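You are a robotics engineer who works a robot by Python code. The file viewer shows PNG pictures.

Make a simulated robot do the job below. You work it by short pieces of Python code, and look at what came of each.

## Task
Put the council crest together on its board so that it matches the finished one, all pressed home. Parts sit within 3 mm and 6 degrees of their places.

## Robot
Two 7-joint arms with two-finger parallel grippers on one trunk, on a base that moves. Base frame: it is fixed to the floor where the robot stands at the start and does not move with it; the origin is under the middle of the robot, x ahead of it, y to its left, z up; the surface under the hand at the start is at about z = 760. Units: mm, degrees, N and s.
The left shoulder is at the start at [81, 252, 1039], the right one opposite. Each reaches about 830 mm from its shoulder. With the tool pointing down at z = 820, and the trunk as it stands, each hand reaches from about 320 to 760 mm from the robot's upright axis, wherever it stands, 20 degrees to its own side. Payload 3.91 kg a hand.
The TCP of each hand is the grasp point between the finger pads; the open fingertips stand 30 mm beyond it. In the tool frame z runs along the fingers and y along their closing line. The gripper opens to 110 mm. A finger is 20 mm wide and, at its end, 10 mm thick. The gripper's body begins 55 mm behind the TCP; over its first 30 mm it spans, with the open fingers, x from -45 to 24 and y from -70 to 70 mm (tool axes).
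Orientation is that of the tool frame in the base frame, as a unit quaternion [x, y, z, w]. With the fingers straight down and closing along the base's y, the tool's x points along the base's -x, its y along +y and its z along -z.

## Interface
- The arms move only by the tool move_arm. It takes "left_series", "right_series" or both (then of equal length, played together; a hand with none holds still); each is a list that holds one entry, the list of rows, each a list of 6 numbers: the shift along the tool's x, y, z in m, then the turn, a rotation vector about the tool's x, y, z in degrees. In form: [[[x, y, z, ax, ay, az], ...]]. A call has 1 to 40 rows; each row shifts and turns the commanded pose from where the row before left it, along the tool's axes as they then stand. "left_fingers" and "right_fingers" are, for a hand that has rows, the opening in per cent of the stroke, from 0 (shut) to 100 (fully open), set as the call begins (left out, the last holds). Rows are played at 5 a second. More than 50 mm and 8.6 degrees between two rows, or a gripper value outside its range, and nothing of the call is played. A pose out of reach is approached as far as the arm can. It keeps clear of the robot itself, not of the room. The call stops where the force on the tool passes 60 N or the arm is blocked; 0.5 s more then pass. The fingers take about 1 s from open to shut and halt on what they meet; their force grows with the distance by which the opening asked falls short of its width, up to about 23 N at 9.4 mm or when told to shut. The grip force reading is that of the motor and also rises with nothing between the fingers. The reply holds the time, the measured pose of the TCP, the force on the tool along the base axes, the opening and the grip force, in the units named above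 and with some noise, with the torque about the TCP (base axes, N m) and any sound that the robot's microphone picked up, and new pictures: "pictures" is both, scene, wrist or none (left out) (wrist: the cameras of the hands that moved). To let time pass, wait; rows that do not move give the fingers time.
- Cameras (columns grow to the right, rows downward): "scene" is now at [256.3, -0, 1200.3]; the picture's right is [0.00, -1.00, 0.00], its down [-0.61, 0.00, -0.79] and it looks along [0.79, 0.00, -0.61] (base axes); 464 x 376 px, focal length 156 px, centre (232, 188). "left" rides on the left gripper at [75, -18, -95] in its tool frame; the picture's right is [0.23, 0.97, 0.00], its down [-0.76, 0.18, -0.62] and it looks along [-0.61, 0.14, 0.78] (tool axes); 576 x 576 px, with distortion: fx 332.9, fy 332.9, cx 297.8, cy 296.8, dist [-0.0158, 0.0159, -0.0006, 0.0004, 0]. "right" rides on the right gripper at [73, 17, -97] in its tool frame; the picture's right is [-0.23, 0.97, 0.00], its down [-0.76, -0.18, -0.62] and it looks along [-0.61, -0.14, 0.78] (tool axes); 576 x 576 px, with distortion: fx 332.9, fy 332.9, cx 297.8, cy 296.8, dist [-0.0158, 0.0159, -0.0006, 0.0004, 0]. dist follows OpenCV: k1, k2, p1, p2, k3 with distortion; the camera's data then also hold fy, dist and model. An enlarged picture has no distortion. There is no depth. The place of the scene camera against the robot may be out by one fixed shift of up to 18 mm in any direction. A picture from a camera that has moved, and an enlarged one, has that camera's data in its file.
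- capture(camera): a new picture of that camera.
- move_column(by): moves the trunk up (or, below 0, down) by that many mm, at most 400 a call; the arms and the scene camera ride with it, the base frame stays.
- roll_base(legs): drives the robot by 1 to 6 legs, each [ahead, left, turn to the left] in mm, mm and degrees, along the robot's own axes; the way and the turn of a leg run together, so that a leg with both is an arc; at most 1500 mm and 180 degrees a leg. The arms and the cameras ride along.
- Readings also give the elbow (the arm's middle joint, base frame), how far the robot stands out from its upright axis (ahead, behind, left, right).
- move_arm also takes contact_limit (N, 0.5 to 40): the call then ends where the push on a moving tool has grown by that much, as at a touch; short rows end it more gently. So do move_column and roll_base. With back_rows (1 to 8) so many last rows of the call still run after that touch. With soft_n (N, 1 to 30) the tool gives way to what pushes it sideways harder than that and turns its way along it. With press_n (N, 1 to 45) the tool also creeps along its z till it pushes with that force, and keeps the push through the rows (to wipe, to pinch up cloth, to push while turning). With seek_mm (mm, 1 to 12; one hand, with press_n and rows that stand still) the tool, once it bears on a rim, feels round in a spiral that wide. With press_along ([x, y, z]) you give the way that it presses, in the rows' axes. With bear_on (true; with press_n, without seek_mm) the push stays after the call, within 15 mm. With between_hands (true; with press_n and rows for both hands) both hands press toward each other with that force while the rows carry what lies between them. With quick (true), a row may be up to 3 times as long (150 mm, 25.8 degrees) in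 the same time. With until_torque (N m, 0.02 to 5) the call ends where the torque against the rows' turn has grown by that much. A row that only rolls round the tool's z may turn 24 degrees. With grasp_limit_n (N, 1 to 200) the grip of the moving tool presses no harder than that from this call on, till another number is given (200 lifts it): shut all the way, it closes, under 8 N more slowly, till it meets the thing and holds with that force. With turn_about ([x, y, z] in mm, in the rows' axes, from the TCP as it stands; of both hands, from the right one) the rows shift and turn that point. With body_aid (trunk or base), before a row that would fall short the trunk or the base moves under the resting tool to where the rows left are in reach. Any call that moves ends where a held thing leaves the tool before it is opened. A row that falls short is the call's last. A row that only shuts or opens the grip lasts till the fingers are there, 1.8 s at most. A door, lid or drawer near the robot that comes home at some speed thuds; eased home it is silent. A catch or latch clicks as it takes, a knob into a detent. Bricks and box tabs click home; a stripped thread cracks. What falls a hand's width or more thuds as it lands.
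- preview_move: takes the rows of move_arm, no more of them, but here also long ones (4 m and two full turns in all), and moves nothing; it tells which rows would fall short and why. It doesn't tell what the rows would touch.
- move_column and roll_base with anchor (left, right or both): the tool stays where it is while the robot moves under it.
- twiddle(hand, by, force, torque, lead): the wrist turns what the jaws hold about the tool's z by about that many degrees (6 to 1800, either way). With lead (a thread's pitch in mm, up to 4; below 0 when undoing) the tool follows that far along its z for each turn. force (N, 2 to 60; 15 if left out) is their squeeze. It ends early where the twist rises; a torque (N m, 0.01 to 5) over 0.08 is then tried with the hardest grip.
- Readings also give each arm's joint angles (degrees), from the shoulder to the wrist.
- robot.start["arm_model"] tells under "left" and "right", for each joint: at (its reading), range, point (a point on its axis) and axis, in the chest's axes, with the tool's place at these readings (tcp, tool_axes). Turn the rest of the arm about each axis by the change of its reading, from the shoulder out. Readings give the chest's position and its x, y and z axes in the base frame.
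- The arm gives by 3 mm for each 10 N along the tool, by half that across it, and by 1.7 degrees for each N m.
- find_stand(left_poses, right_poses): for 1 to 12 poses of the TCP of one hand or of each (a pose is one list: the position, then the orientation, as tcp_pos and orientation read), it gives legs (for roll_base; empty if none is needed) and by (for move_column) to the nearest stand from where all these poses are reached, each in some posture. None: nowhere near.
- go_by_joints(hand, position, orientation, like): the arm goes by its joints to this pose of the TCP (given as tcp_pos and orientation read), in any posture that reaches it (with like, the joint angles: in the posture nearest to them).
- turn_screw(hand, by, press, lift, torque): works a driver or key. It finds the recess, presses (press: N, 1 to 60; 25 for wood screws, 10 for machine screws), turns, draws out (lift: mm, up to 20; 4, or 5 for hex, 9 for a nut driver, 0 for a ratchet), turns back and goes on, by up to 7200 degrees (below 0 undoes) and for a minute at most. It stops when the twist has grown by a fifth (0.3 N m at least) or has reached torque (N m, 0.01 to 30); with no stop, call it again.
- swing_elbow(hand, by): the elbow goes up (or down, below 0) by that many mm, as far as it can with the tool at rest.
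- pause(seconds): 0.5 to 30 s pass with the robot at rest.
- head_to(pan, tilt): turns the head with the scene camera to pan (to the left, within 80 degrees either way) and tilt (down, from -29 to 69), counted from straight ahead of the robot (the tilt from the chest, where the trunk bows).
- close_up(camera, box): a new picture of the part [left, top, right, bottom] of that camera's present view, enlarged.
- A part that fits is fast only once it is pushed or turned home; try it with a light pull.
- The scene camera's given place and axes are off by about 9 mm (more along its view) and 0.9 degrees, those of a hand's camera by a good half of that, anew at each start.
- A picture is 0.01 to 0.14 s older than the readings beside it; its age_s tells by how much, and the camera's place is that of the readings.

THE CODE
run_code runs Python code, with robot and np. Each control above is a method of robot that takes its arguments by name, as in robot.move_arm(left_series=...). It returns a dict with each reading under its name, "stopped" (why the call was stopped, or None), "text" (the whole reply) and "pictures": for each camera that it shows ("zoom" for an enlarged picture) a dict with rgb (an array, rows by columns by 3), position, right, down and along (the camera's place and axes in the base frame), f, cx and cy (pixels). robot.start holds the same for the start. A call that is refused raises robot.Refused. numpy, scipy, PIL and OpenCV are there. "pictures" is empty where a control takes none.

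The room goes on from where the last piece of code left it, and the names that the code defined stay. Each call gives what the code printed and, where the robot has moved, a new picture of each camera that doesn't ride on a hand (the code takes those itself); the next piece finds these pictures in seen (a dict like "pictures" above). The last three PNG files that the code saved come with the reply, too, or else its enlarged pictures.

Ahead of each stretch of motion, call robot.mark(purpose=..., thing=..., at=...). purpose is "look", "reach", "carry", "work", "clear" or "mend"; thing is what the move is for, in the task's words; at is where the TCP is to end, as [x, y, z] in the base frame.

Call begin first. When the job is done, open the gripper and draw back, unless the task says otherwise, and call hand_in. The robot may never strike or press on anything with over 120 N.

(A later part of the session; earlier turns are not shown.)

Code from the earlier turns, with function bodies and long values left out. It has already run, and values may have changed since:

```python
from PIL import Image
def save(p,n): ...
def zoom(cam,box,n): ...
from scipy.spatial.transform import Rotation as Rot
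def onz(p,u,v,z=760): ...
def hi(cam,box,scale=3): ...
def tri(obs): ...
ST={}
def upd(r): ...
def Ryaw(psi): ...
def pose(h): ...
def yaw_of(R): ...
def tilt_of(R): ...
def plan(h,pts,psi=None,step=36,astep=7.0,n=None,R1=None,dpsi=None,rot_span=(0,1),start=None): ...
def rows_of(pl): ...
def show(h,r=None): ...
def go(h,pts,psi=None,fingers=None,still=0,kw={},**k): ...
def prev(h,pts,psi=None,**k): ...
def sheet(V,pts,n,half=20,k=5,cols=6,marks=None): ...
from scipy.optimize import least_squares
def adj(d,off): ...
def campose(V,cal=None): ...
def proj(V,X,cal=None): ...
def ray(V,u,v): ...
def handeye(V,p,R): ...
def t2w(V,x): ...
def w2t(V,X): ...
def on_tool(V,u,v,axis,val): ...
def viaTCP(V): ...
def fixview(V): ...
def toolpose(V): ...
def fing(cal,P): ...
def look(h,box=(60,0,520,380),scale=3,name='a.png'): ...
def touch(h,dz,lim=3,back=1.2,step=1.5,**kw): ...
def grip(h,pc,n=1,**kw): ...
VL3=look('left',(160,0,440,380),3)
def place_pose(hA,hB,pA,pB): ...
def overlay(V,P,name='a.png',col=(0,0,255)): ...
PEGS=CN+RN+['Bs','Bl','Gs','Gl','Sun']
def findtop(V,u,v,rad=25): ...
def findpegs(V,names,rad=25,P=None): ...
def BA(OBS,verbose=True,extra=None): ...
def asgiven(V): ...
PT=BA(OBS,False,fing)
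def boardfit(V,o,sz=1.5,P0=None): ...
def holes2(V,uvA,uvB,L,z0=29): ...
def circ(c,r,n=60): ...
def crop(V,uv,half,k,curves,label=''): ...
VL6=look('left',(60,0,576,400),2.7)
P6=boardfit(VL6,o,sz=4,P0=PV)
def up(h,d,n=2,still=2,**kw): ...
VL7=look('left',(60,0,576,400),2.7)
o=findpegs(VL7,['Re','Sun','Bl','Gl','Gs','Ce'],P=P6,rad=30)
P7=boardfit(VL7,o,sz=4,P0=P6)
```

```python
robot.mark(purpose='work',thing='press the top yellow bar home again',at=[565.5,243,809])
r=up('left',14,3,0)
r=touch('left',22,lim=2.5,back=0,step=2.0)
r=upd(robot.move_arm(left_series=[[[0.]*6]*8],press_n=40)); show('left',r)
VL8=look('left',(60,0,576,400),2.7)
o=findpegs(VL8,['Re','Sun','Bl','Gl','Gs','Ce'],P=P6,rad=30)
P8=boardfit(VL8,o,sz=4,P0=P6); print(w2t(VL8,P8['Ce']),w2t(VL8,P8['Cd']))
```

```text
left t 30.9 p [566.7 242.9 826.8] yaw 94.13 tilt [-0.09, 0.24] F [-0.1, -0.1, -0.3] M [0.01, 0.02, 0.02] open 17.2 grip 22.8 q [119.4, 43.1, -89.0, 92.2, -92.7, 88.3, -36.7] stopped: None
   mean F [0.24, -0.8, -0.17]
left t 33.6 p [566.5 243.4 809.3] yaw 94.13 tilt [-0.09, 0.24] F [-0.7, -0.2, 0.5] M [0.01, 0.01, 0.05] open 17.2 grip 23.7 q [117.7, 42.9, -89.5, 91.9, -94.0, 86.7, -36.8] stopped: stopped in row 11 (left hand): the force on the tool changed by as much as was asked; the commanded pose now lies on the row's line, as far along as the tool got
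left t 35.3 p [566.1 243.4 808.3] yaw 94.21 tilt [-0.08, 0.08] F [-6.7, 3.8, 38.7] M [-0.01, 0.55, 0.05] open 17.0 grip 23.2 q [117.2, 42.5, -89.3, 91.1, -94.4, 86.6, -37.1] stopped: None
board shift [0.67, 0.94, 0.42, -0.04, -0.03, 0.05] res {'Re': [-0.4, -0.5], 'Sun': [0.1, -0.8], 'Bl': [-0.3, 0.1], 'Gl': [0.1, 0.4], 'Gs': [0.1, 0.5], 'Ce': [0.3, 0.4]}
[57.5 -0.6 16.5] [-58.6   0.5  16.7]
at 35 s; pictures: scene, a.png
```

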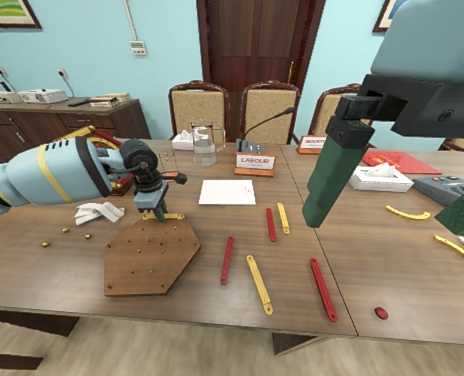

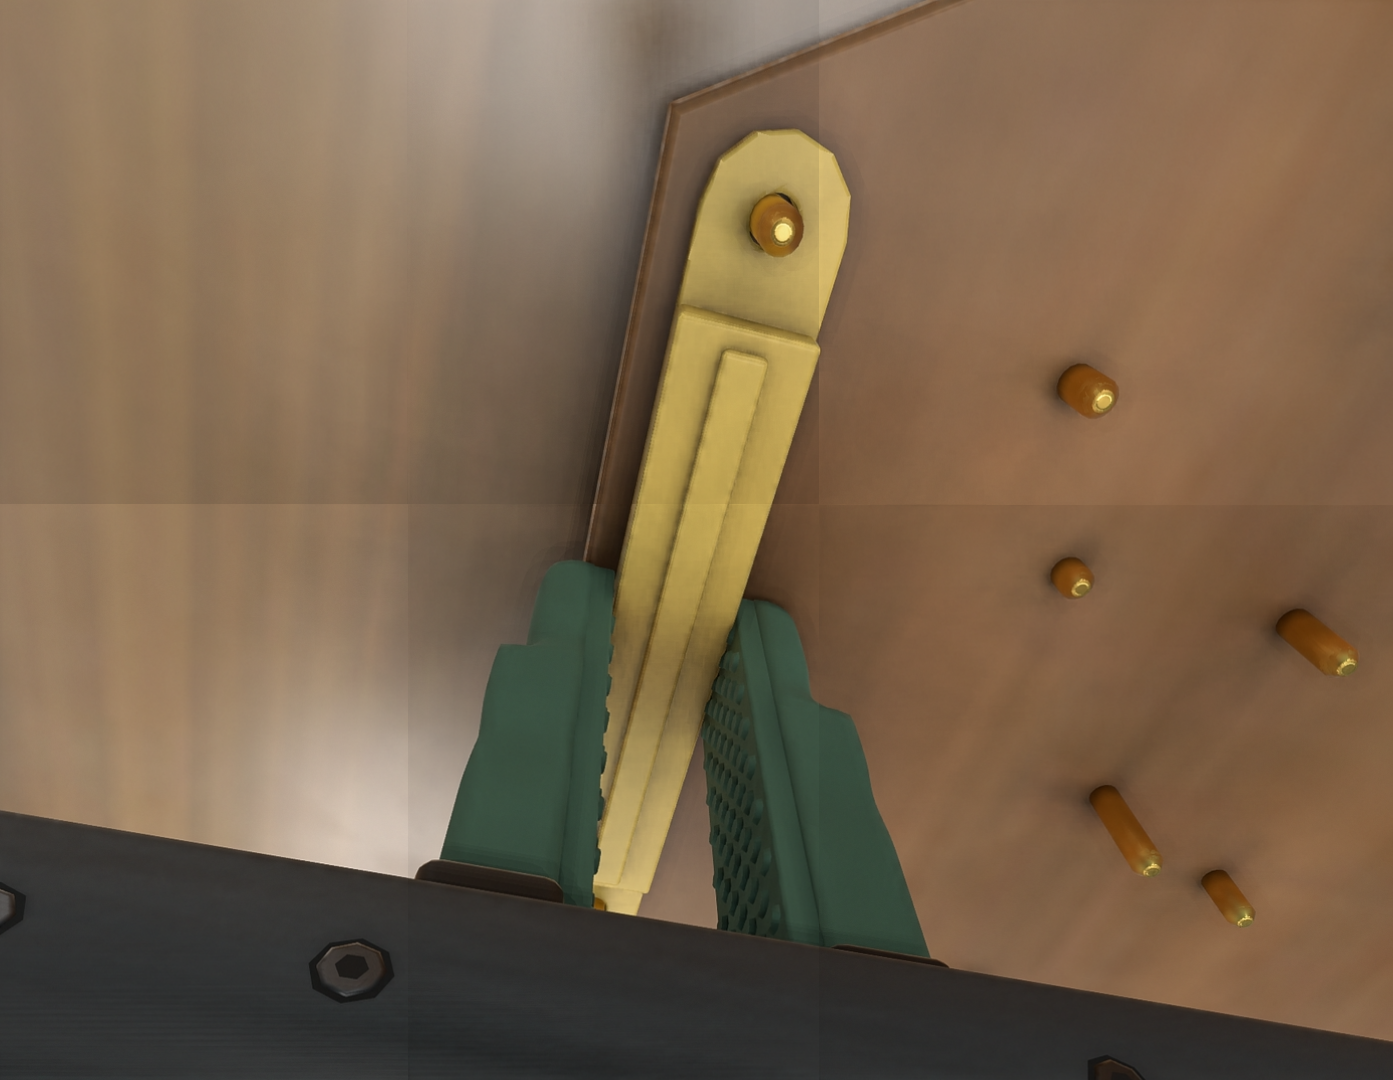

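```python
robot.mark(purpose='work',thing='light pull on the top yellow bar',at=[566,243,810])
r=upd(robot.move_arm(left_series=[[[0.]*6]*8],press_n=3)); show('left',r)
for i in range(7):
    r=up('left',1.0,1,2)
    if ST['left_mean force'][2]<-1.8 or ST['left_tcp_pos'][2]>809.6: break
```

```text
left t 37.2 p [566.5 243.4 808.3] yaw 94.21 tilt [-0.08, 0.08] F [-1.2, -0.8, 1.9] M [0.03, -0.01, 0.05] open 17.0 grip 22.9 q [117.3, 42.8, -89.1, 91.8, -94.4, 86.8, -36.7] stopped: None
left t 37.9 p [566.4 243.4 808.5] yaw 93.97 tilt [-0.09, 0.24] F [0.0, 0.3, 0.0] M [0.05, 0.01, 0.04] open 17.0 grip 23.8 q [117.3, 42.8, -89.1, 91.8, -94.3, 86.9, -36.8] stopped: None
   mean F [-0.17, 0.28, 0.26]
left t 38.6 p [566.2 243.2 808.4] yaw 94.30 tilt [-0.17, 0.32] F [-1.7, -1.5, 0.2] M [0.02, 0.09, 0.14] open 17.0 grip 23.2 q [117.3, 42.8, -89.0, 91.6, -94.2, 86.9, -36.9] stopped: None
   mean F [-2.14, -1.13, 0.05]
left t 39.3 p [566.5 243.2 810.2] yaw 94.30 tilt [-0.1, 0.4] F [-1.1, -0.1, -0.6] M [-0.05, 0.01, 0.01] open 17.0 grip 23.4 q [117.4, 42.9, -88.9, 91.8, -94.2, 87.0, -36.8] stopped: None
   mean F [-0.83, -0.76, -1.12]
at 39 s; pictures: scene
```

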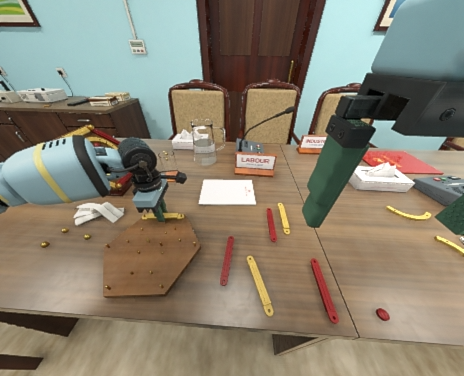

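```python
VL9=look('left',(60,0,576,400),2.7,None)
o=findpegs(VL9,['Re','Sun','Bl','Gl','Gs','Ce'],P=P6,rad=30)
P9=boardfit(VL9,o,sz=4,P0=P6); print(w2t(VL9,P9['Ce']),w2t(VL9,P9['Cd']))
Image.fromarray(np.hstack([crop(V,(775,222),120,2,[]) for V in(VL6,VL8,VL9)])).save('a.png')
```

```text
board shift [0.66, 0.0, 0.06, -0.04, -0.03, 0.22] res {'Re': [-0.5, -0.6], 'Sun': [0.0, -1.1], 'Bl': [-0.3, 0.2], 'Gl': [0.2, 0.6], 'Gs': [0.1, 0.5], 'Ce': [0.4, 0.4]}
[57.8 -0.2 19.1] [-58.3   1.1  18.7]
at 39 s; pictures: a.png
```

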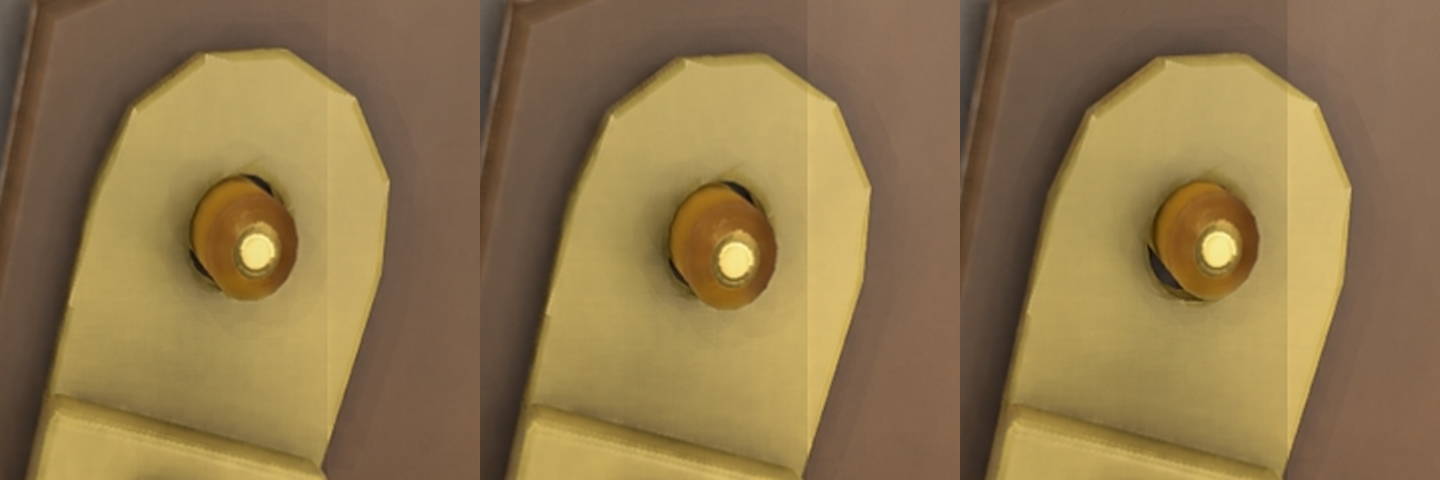

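```python
CMDR={'left':Ryaw(94.2)*Rot.from_rotvec([-0.07,0.22,0],degrees=True),'right':Ryaw(0.1)}
def cpose(h): return pose(h)[0],CMDR[h]
def go(h,pts,psi=None,fingers=None,still=0,kw={},**k):
    pl=plan(h,pts,psi,start=cpose(h),**k); rows=rows_of(pl)+[[0.]*6]*still
    a={h+'_series':[rows]}
    if fingers is not None: a[h+'_fingers']=float(fingers)
    r=upd(robot.move_arm(**a,**kw)); show(h,r)
    CMDR[h]=pl[1][-1][1]
    if (CMDR[h].inv()*pose(h)[1]).magnitude()>np.radians(1.5): CMDR[h]=pose(h)[1]; print('   !! orientation not reached')
    return r
def two(sp):
    pls={h:plan(h,s['pts'],s.get('psi'),start=cpose(h),**s.get('k',{})) for h,s in sp.items()}
    n=max(len(p[1]) for p in pls.values())
    pls={h:plan(h,s['pts'],s.get('psi'),start=cpose(h),**{**s.get('k',{}),'n':n}) for h,s in sp.items()}
    return pls
def go2(sp,still=0,kw={}):
    pls=two(sp); a={}
    for h,s in sp.items():
        a[h+'_series']=[rows_of(pls[h])+[[0.]*6]*still]
        if s.get('fingers') is not None: a[h+'_fingers']=float(s['fingers'])
    r=upd(robot.move_arm(**a,**kw))
    for h in sp:
        show(h,r); CMDR[h]=pls[h][1][-1][1]
        if (CMDR[h].inv()*pose(h)[1]).magnitude()>np.radians(1.5): CMDR[h]=pose(h)[1]; print('   !! orientation not reached')
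    return r
def prev(h,pts,psi=None,**k): print(robot.preview_move(**{h+'_series':[rows_of(plan(h,pts,psi,start=cpose(h),**k))]})['text'])
def prev2(sp):
    pls=two(sp); print(robot.preview_move(**{h+'_series':[rows_of(pls[h])] for h in sp})['text'])
def press(h,N,n=5,**kw):
    r=upd(robot.move_arm(**{h+'_series':[[[0.]*6]*n]},press_n=N,**kw)); show(h,r); return r
robot.mark(purpose='work',thing='press the top yellow bar home',at=[566,243,808])
r=press('left',8,4)
robot.mark(purpose='clear',thing='top yellow bar',at=[560,235,860])
r=grip('left',32)
sp={'left':dict(pts=[(563,240,850),(490,120,890),(402,-45,872),(400,-52.4,850)],psi=18.4),
    'right':dict(pts=[(450,-230,1050),(560,-260,960)],psi=-0.6,fingers=32)}
prev2(sp)
```

```text
left t 40.3 p [566.5 242.7 807.9] yaw 94.13 tilt [-0.01, 0.16] F [-2.6, 2.1, 7.4] M [0.06, 0.08, 0.0] open 17.0 grip 22.8 q [117.1, 42.8, -89.0, 91.7, -94.5, 86.8, -36.9] stopped: None
left t 41.8 p [566.9 242.6 808.2] yaw 94.13 tilt [-0.09, 0.24] F [-1.2, 0.3, -0.4] M [-0.01, 0.01, 0.01] open 34.7 grip 0.0 q [117.2, 42.8, -88.9, 91.7, -94.4, 86.9, -36.8] stopped: None
every row is in reach
at 42 s; pictures: scene
```

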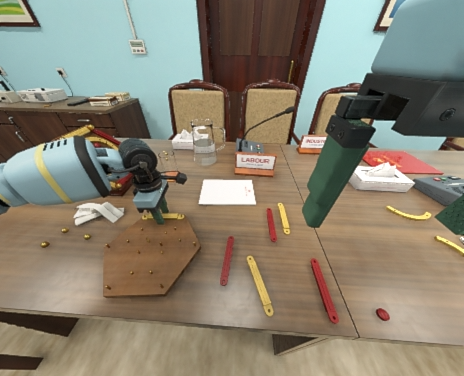

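```python
robot.mark(purpose='reach',thing='yellow bar (near)',at=[400,-52,789])
sp['right']['pts']=[(450,-225,1060),(585,-250,960)]
r=go2(sp,still=1)
V=look('left',(120,0,480,380),3); VA=V
overlay(V,{k:PT[k] for k in('y1a','y1b','r1a','r1b')})
VR1=look('right',(0,0,576,380),2.4,None)
overlay(VR1,{k:PT[k] for k in('y2a','y2b','r2a','r2b','r1a')},'b.png')
```

```text
left t 45.1 p [399.  -52.7 846.2] yaw 18.53 tilt [-0.09, -0.13] F [0.7, -0.1, -1.1] M [0.0, -0.03, -0.02] open 34.7 grip 0.0 q [121.3, 5.8, -89.2, 104.2, -91.9, 91.2, -63.1] stopped: None
right t 45.1 p [ 584.2 -249.4  960.4] yaw -0.92 tilt [0.0, 0.0] F [0.6, -0.3, -0.2] M [-0.02, -0.01, -0.02] open 34.9 grip 0.1 q [136.7, 40.0, -92.0, 84.4, -80.5, 97.4, -134.2] stopped: None
y1a (np.float64(488.8), np.float64(825.4)); y1b (np.float64(644.1), np.float64(205.0)); r1a (np.float64(563.5), np.float64(1072.9)); r1b (np.float64(911.9), np.float64(774.2)); 
y2a (np.float64(1014.9), np.float64(501.0)); y2b (np.float64(1010.2), np.float64(149.3)); r2a (np.float64(1150.9), np.float64(393.3));
at 45 s; pictures: scene, a.png, b.png
```

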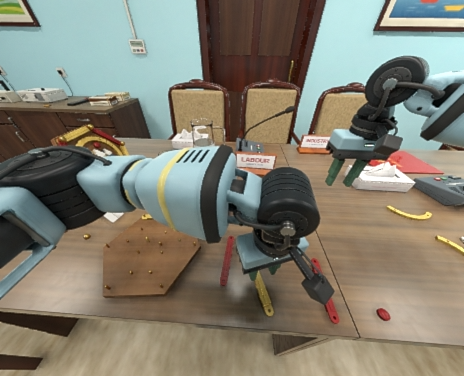

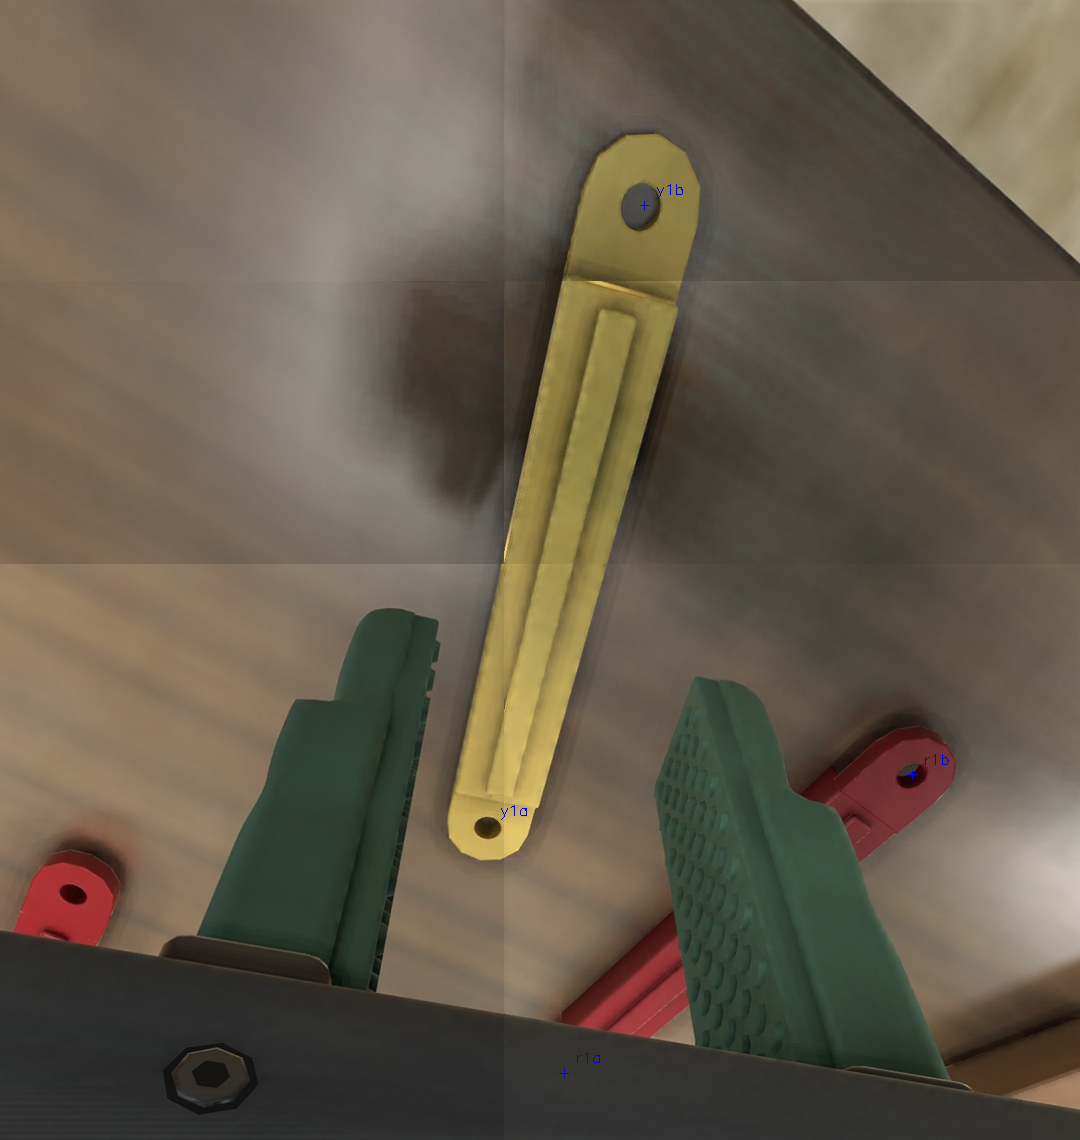

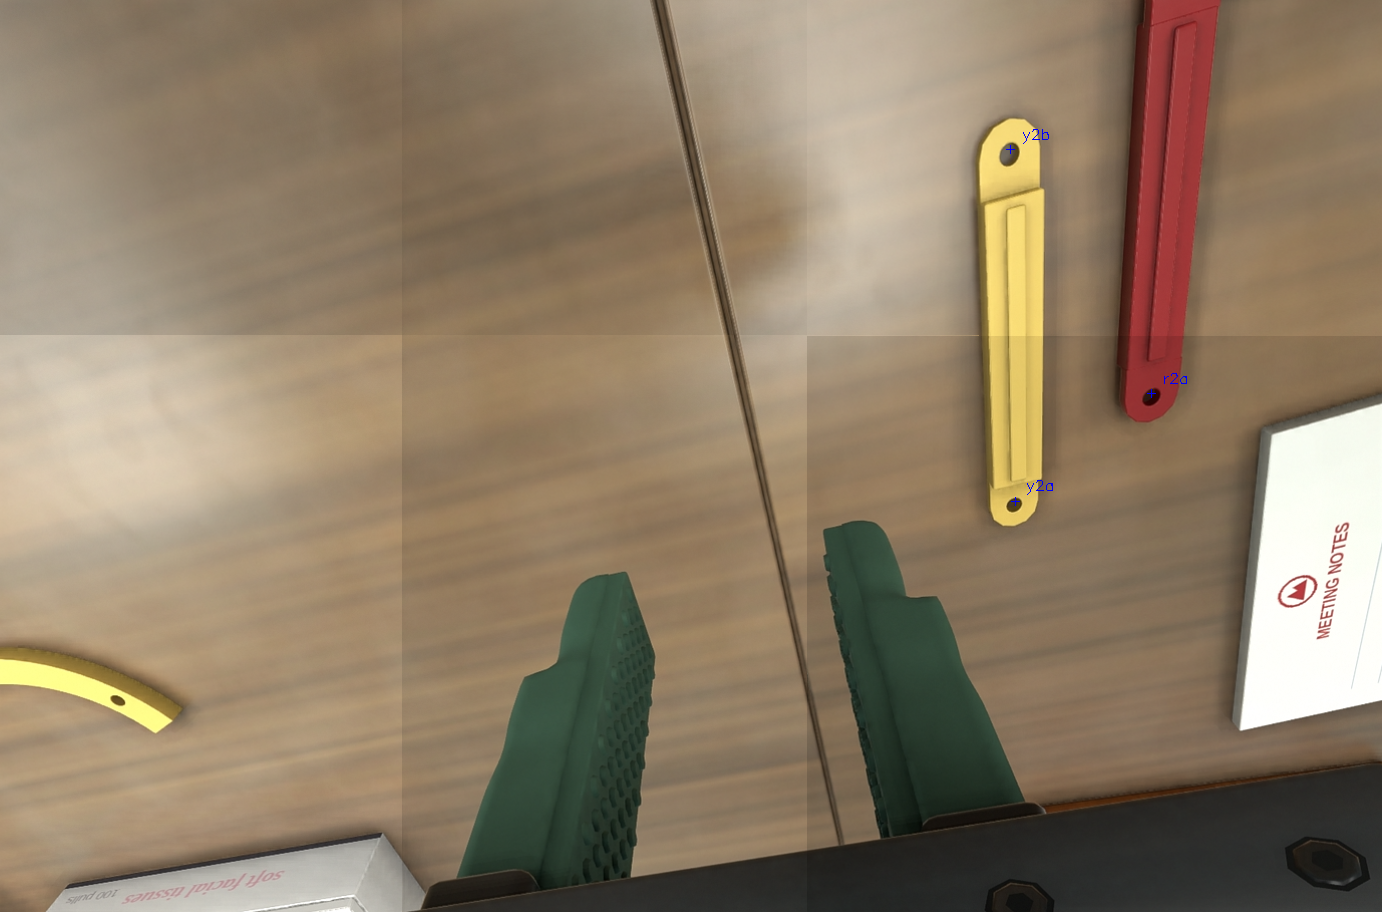

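```python
def cy(h,psi): return yaw_of(CMDR[h])+((psi-yaw_of(pose(h)[1])+180)%360-180)
def bar_grasp(V,uvA,uvB,top):
    A,B=holes2(V,uvA,uvB,116,80); A,B=t2w(V,A),t2w(V,B); d=B-A
    c=(A+B)/2; psi=np.degrees(np.arctan2(d[1],d[0])); print('holes',A,B,'yaw',round(psi,2))
    return np.array([c[0],c[1],c[2]+top]),psi
g,psi=bar_grasp(VA,(641,207),(488,827.5),27.5)
r=go('left',[g],cy('left',psi),step=25)
r=grip('left',0)
V=look('left',(160,0,440,380),3)
```

```text
holes [345.  -70.5 762.3] [455.  -33.6 762.5] yaw 18.51
left t 46.4 p [400.7 -50.6 789.8] yaw 18.53 tilt [0.0, 0.0] F [1.1, 0.3, 1.4] M [-0.01, -0.02, 0.04] open 34.8 grip 0.1 q [116.4, 5.9, -93.9, 103.1, -97.8, 87.1, -63.7] stopped: None
left t 47.2 p [400.6 -50.6 789.8] yaw 18.53 tilt [0.0, 0.0] F [-0.7, -0.8, -0.2] M [0.0, 0.0, 0.0] open 17.1 grip 23.2 q [116.4, 5.9, -94.0, 103.2, -97.8, 87.1, -63.7] stopped: None
at 47 s; pictures: scene, a.png
```

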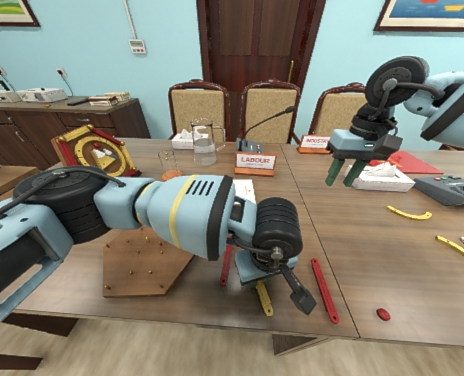

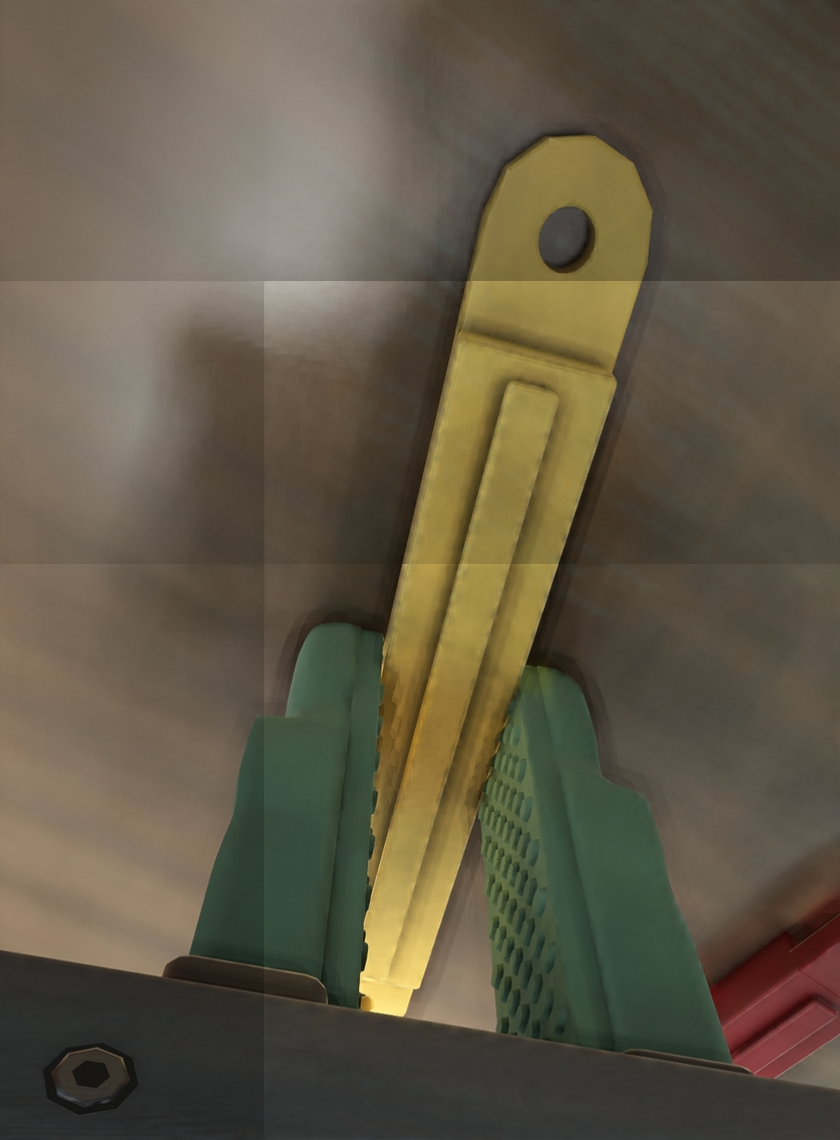

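```python
def fitpart(V,model,obs,x0=(0,0,28,0,0,0),sig=(5,3,3,.5,.7,5)):
    """pose of a part in the tool frame from its points in the picture"""
    X=np.array([model[k] for k in obs],float); uv=np.array(list(obs.values()),float); x0=np.array(x0,float)
    tf=lambda x,X:Rot.from_euler('xyz',x[3:],degrees=True).apply(X)+x[:3]
    s=least_squares(lambda x:np.r_[(proj(V,t2w(V,tf(x,X)))-uv).ravel()/1.5,(x-x0)/np.array(sig)],x0)
    print('part',np.round(s.x,2).tolist(),'res',np.round(proj(V,t2w(V,tf(s.x,X)))-uv,1).tolist())
    return {k:tf(s.x,np.array(v,float)) for k,v in model.items()}
hA0,hB0=holes2(VL3,(561,243),(362,999),116); c0=(hA0+hB0)/2; a0=np.degrees(np.arctan2(*(hA0-hB0)[[1,0]]))
YB={'A':(58,0,0),'B':(-58,0,0)}
for k,uv in dict(nm=(459,338),np=(609,378),fp=(422,981)).items(): YB[k]=Rot.from_euler('z',-a0,degrees=True).apply(on_tool(VL3,*uv,2,c0[2]-4.7)-c0)
print(YB)
H=fitpart(V,YB,dict(A=(567,239.5),nm=(461,334),np=(616,376),fp=(420,989)))
hA,hB=H['A'],H['B']; print(hA,hB)
xy,psi=place_pose(hA,hB,PT['Cb'],PT['Cc']); print(xy,psi)
robot.mark(purpose='carry',thing='yellow bar to the lower left side',at=[xy[0],xy[1],807])
r=go('left',[(401,-42,835),(404,120,872),(xy[0],xy[1]-10,858),(xy[0],xy[1],838)],psi,still=1)
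V=look('left',(0,0,576,400),2.4)
overlay(V,{**{k:PT[k] for k in PEGS},'hA':t2w(V,hA),'hB':t2w(V,hB)})
```

```text
{'A': (58, 0, 0), 'B': (-58, 0, 0), 'nm': array([47.6, -8.8, -4.7]), 'np': array([47.4,  8.4, -4.7]), 'fp': array([-47. ,   8.4,  -4.7])}
part [0.26, 0.42, 27.46, -0.06, -0.15, -0.22] res [[-0.1, -1.2], [1.1, 0.6], [-1.0, 0.6], [-0.0, 0.0]]
[58.3  0.2 27.6] [-57.7   0.6  27.3]
[408.5 316.9] 34.74190311522122
left t 50.4 p [409.5 316.9 838. ] yaw 34.55 tilt [-0.11, -0.03] F [-0.3, -0.1, 0.4] M [0.0, 0.01, -0.01] open 17.1 grip 22.4 q [115.9, 70.9, -85.2, 127.8, -93.3, 90.0, -88.6] stopped: None
Cb (np.float64(826.2), np.float64(170.4)); Cc (np.float64(678.3), np.float64(745.1)); Cd (np.float64(264.1), np.float64(843.4)); Rb (np.float64(519.1), np.float64(157.2)); Rc (np.float64(489.8), np.float64(661.0)); Rd (np.float64(321.0), np.float64(706.8)); Bs (np.float64(44.2), np.float64(147.3)); Bl (np.float64(38.1), np.float64(317.1)); Gs (np.float64(384.7), np.float64(430.0)); Gl (np.float64(219.6), np.float64(520.3)); Sun (np.float64(10.0), np.float64(464.6)); hA (np.float64(837.4), np.float64(190.5)); hB (np.float64(671.0), np.float64(805.3));
at 50 s; pictures: scene, a.png
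```

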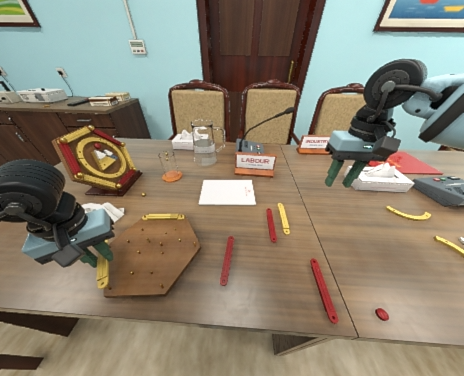

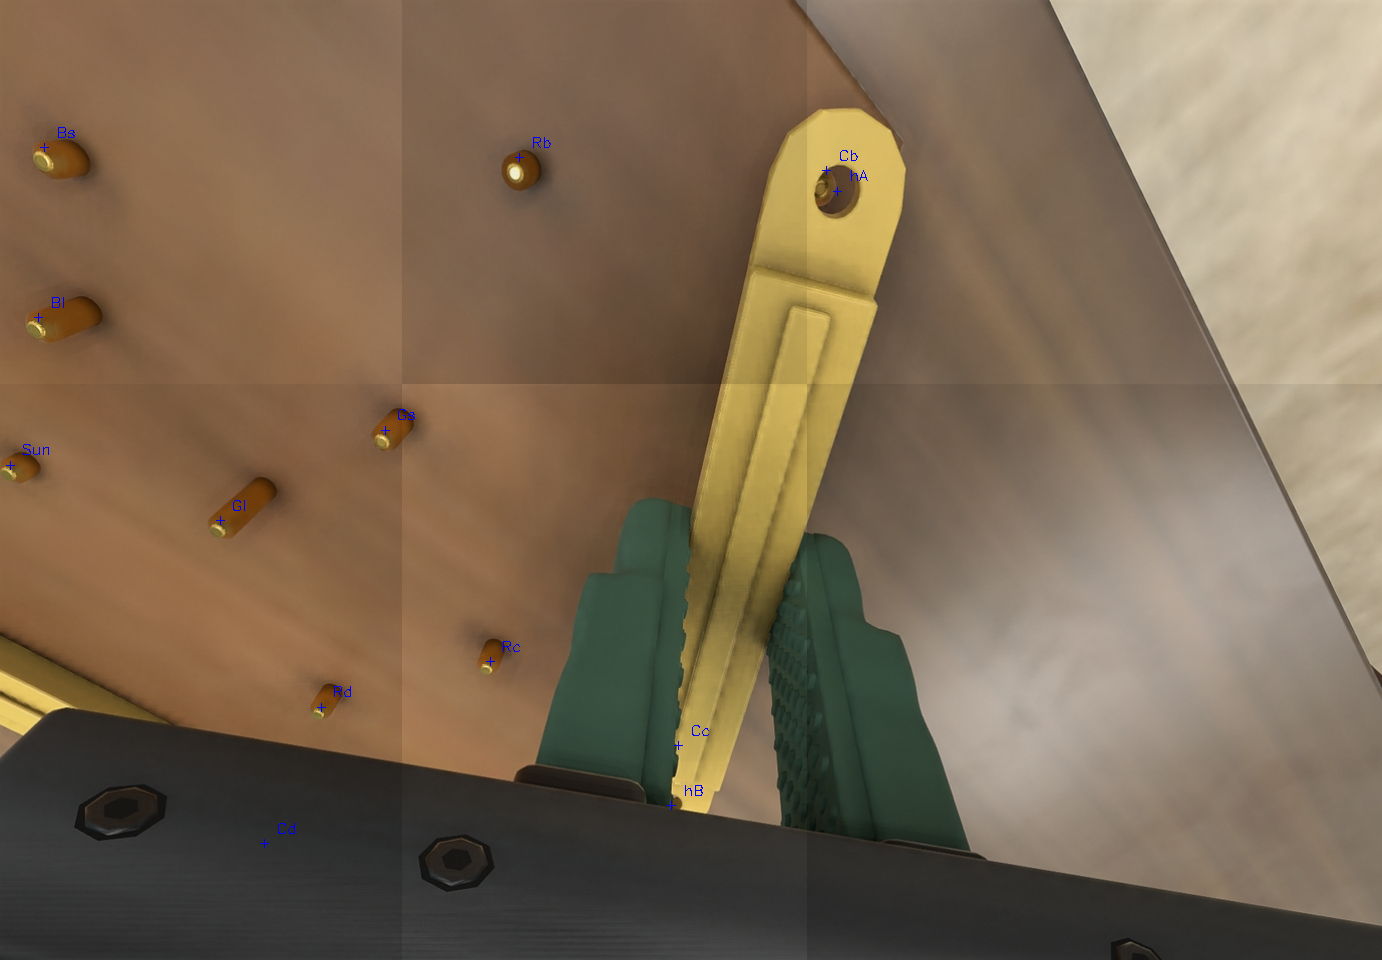

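```python
PV=dict(PT)
def seeboard(V,names,rad=28,sz=2.0,extra={},P0=None):
    global PV
    P0=PV if P0 is None else P0
    o=findpegs(V,names,rad,P0); o.update(extra)
    assert len(o)>=3,o
    PV=boardfit(V,o,sz=sz,P0=P0); return PV
def err2(V,hA,hB,a,b):
    e1,e2=w2t(V,PV[a])-hA,w2t(V,PV[b])-hB; print('peg minus hole (tool):',e1,e2); return e1,e2
def approach2(h,hA,hB,a,b,under,gap=2.5):
    xy,psi=place_pose(hA,hB,PV[a],PV[b])
    z=max(PV[a][2]+hA[2],PV[b][2]+hB[2])+under+gap
    return go(h,[(xy[0],xy[1],z)],cy(h,psi),still=1,step=8)
def insert(h,e1,e2,depth,lim=4,L=116,step=2.5,corr=True):
    e=(e1+e2)/2; rows=[]
    if corr and max(np.hypot(*e1[:2]),np.hypot(*e2[:2]))>0.5:
        dz=np.degrees((e1[1]-e2[1])/L) if L else 0.
        rows=[[e[0]/1000,e[1]/1000,0.0005,0,0,float(dz)]]; CMDR[h]=CMDR[h]*Rot.from_euler('z',dz,degrees=True)
    n=int(np.ceil(depth/step)); rows+=[[0,0,depth/n/1000,0,0,0]]*n
    z0=pose(h)[0][2]
    r=upd(robot.move_arm(**{h+'_series':[rows]},contact_limit=lim)); show(h,r); print('   sank',round(z0-pose(h)[0][2],1)); return r
nm=['Rb','Rc','Rd','Bs','Bl','Gs','Gl','Sun']
seeboard(V,nm,P0=PT); err2(V,hA,hB,'Cb','Cc')
approach2('left',hA,hB,'Cb','Cc',4.7)
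V=look('left',(0,0,576,400),2.4); seeboard(V,nm); e1,e2=err2(V,hA,hB,'Cb','Cc')
overlay(V,{**PV,'hA':t2w(V,hA),'hB':t2w(V,hB)})
```

```text
board shift [1.89, 0.72, 0.62, 0.0, 0.01, -0.17] res {'Rb': [-0.0, 0.3], 'Rc': [0.4, -0.2], 'Rd': [0.2, 0.1], 'Bs': [0.1, 0.0], 'Bl': [0.0, -0.1], 'Gs': [-0.0, -0.2], 'Gl': [-0.5, -0.2], 'Sun': [-0.2, 0.1]}
peg minus hole (tool): [-1.4 -0.  18.5] [-1.5  0.  18.9]
left t 51.2 p [409.9 316.5 826.2] yaw 34.55 tilt [-0.22, -0.07] F [0.1, 0.5, -0.2] M [0.02, 0.02, 0.01] open 17.1 grip 22.4 q [115.3, 70.8, -85.0, 127.8, -94.0, 89.7, -88.7] stopped: None
board shift [-0.59, -0.38, -0.58, 0.02, 0.03, 0.04] res {'Rb': [-0.1, 0.3], 'Rc': [0.6, -0.6], 'Rd': [-0.6, 0.4], 'Gs': [0.4, -0.6], 'Gl': [-0.3, 0.4]}
peg minus hole (tool): [-0.5  0.4  7.2] [-0.6  0.6  7.6]
Cb (np.float64(833.4), np.float64(190.1)); Cc (np.float64(674.6), np.float64(783.6)); Cd (np.float64(242.7), np.float64(881.4)); Rb (np.float64(503.1), np.float64(174.1)); Rc (np.float64(476.9), np.float64(696.6)); Rd (np.float64(300.4), np.float64(742.6)); Gs (np.float64(362.6), np.float64(460.4)); Gl (np.float64(187.5), np.float64(555.6)); hA (np.float64(837.4), np.float64(190.5)); hB (np.float64(671.0), np.float64(805.3));
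at 51 s; pictures: scene, a.png
```

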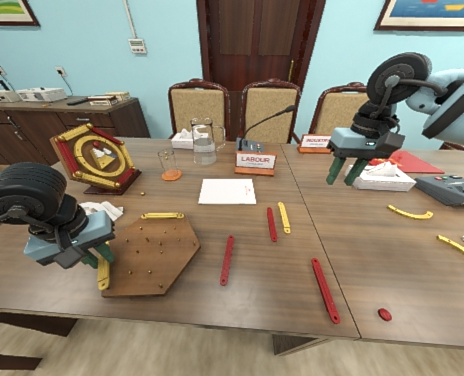

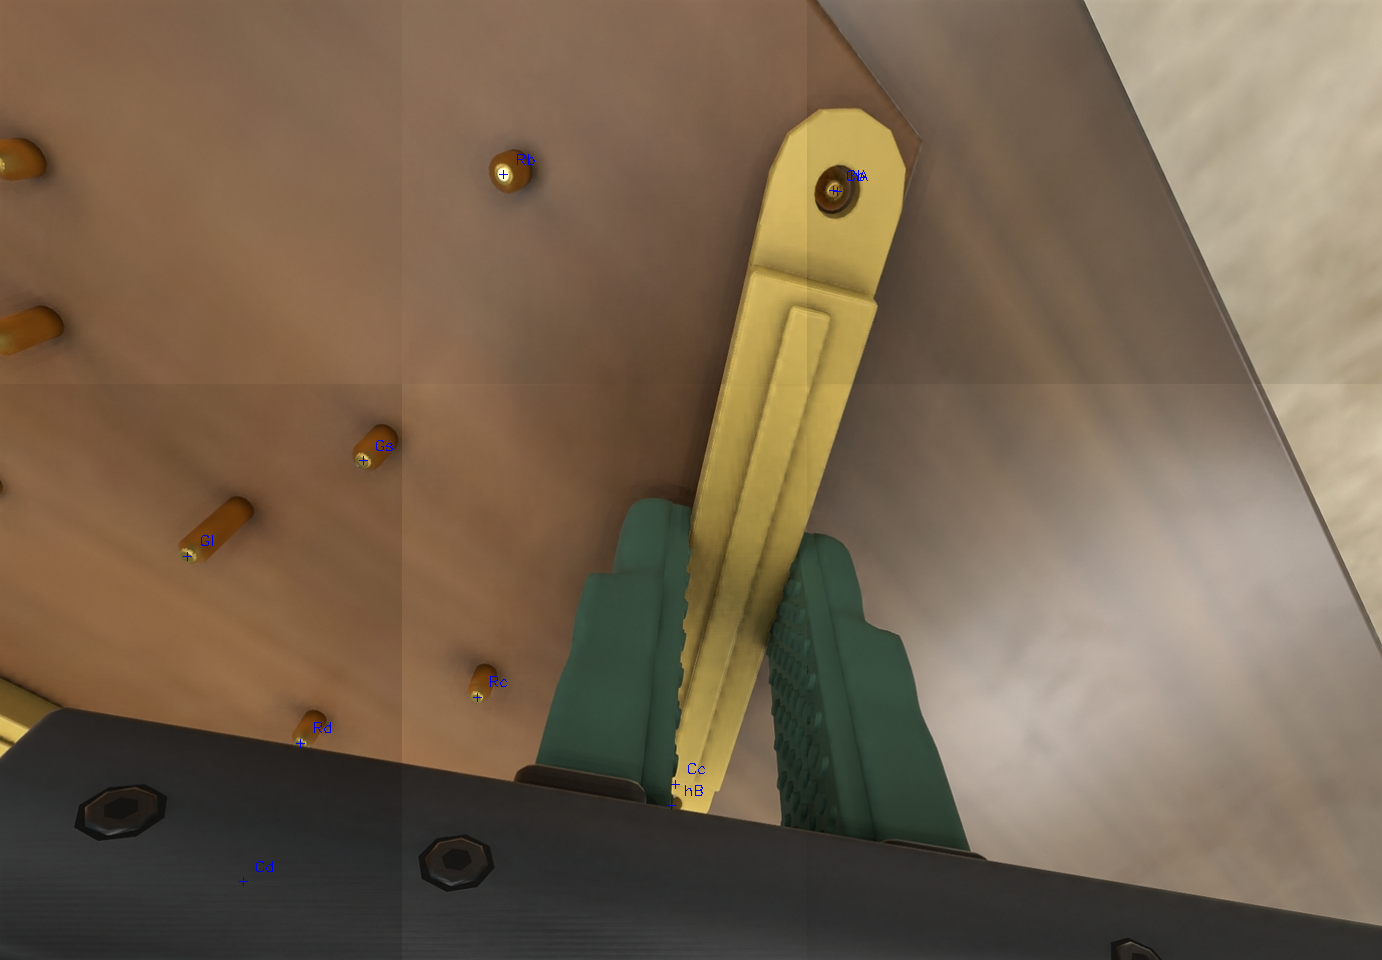

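```python
r=insert('left',e1,e2,24)
if pose('left')[0][2]<810:
    robot.mark(purpose='work',thing='press the lower left yellow bar home',at=[410,317,807])
    r=press('left',20,5)
    V=look('left',(0,0,576,400),2.4); seeboard(V,nm,sz=4); err2(V,hA,hB,'Cb','Cc')
```

```text
left t 53.2 p [410.2 318.  815.2] yaw 34.80 tilt [-0.22, -0.07] F [0.5, -0.6, -0.1] M [-0.03, -0.03, -0.05] open 17.1 grip 23.0 q [113.7, 71.1, -85.5, 127.6, -95.6, 88.2, -88.8] stopped: stopped in row 7 (left hand): the force on the tool changed by as much as was asked; the commanded pose now lies on the row's line, as far along as the tool got
   sank 11.0
at 53 s; pictures: scene
```

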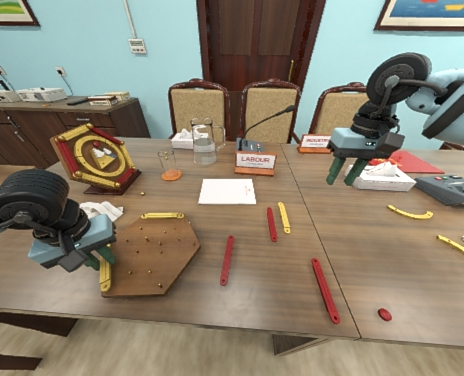

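```python
V=look('left',(0,0,576,400),2.4); seeboard(V,nm,sz=4); err2(V,hA,hB,'Cb','Cc')
a=zoom('scene',[70,236,140,306],'b.png')
```

```text
board shift [0.3, -0.15, -0.25, 0.05, 0.01, -0.13] res {'Rb': [0.1, 0.3], 'Rc': [0.5, -1.1], 'Gs': [0.5, -0.4], 'Gl': [-1.1, 0.8]}
peg minus hole (tool): [ 0.2 -0.5 -3.6] [ 0.1 -1.1 -3.2]
at 53 s; pictures: a.png, b.png
```

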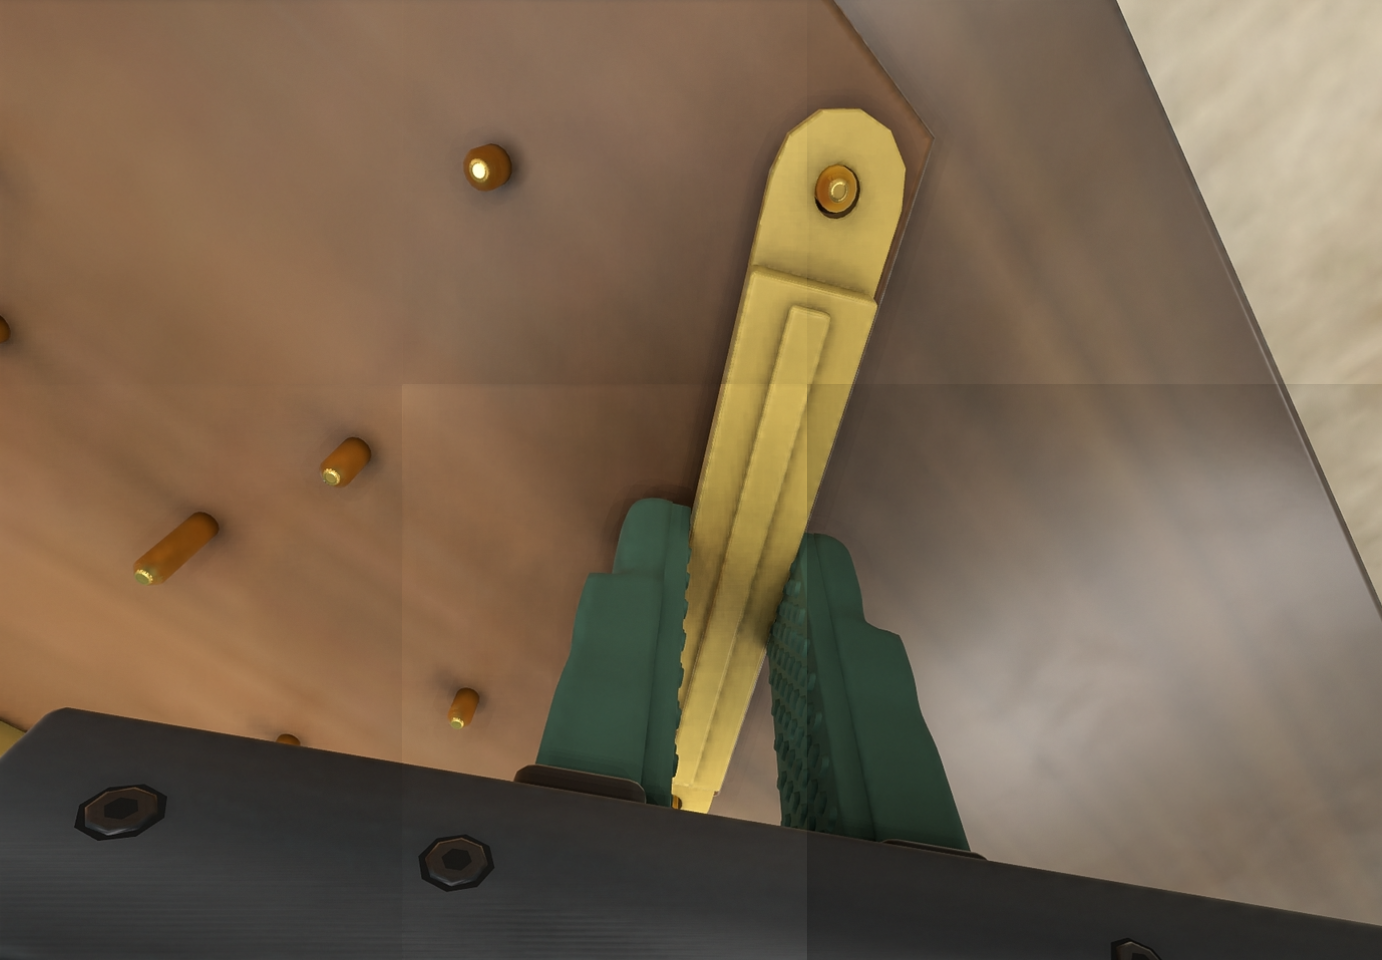

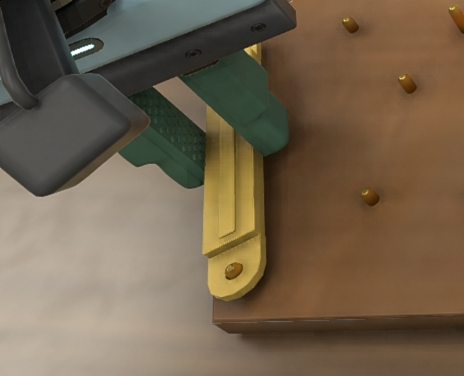

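```python
robot.mark(purpose='work',thing='press the lower left yellow bar home',at=[410,317,807])
r=press('left',18,7)
V=look('left',(0,0,576,400),2.4); seeboard(V,nm,sz=4); err2(V,hA,hB,'Cb','Cc')
```

```text
left t 54.7 p [410.2 319.  808.3] yaw 34.66 tilt [-0.11, -0.03] F [-2.3, 1.1, 16.9] M [-0.11, 0.2, -0.06] open 17.1 grip 22.9 q [112.5, 71.0, -85.7, 127.2, -96.6, 87.3, -89.1] stopped: None
board shift [-0.13, 0.8, 0.43, 0.05, 0.0, -0.09] res {'Rb': [0.1, 0.4], 'Rc': [0.8, -1.2], 'Gs': [0.3, -0.3], 'Gl': [-1.2, 0.6]}
peg minus hole (tool): [  0.2  -0.6 -11. ] [  0.1  -1.1 -10.7]
at 55 s; pictures: scene, a.png
```

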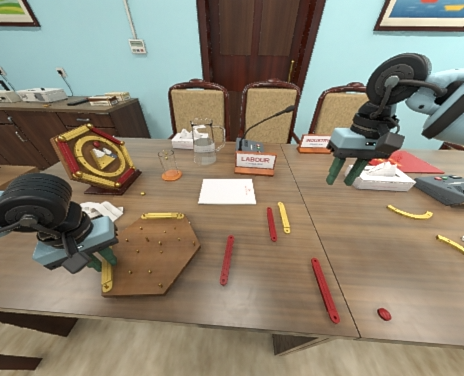

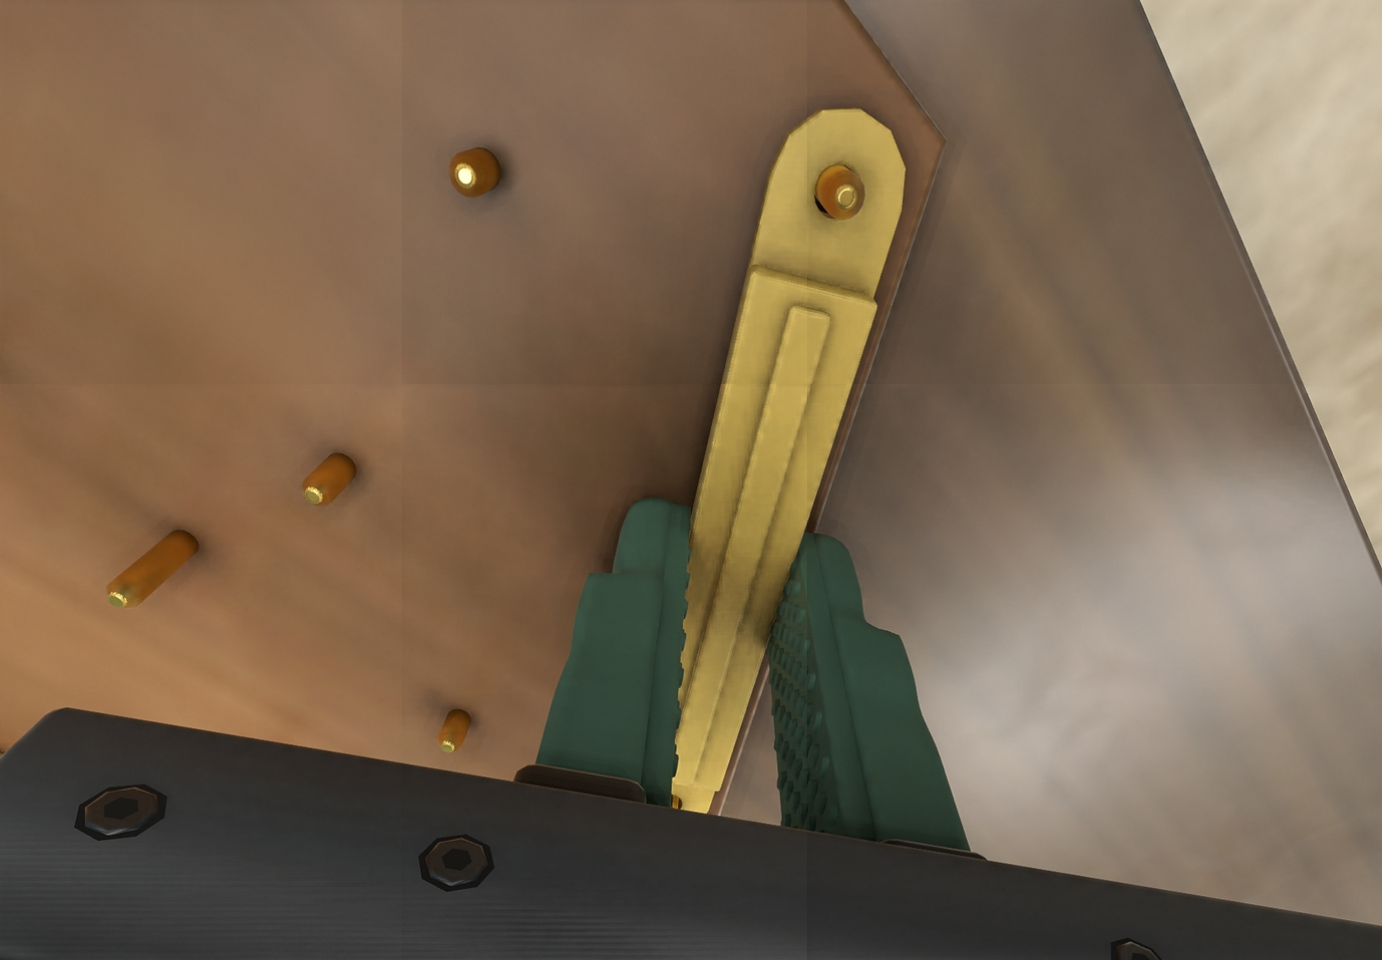

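```python
robot.mark(purpose='clear',thing='lower left yellow bar',at=[412,312,850])
r=grip('left',32)
robot.mark(purpose='reach',thing='red bar (nearest the board)',at=[453,27,789])
r=go('left',[(411,312,850),(430,170,875),(452,35,865),(453,27,846)],-5.5,still=1)
V=look('left',(120,0,480,380),3)
overlay(V,{k:PT[k] for k in('r1a','r1b')})
```

```text
left t 55.8 p [410.7 318.1 808.8] yaw 34.80 tilt [-0.08, -0.14] F [-0.3, 0.4, 3.0] M [-0.04, 0.0, -0.01] open 34.5 grip 0.1 q [112.5, 70.9, -85.5, 127.2, -96.7, 87.4, -89.0] stopped: None
left t 58.7 p [452.1  28.2 838.1] yaw -5.39 tilt [-0.22, 0.24] F [1.8, -0.7, -0.3] M [-0.01, -0.01, 0.0] open 34.8 grip 0.1 q [118.5, 18.9, -86.1, 105.5, -94.0, 93.7, -99.1] stopped: None
r1a (np.float64(477.7), np.float64(860.3)); r1b (np.float64(638.6), np.float64(210.6));
at 59 s; pictures: scene, a.png
```

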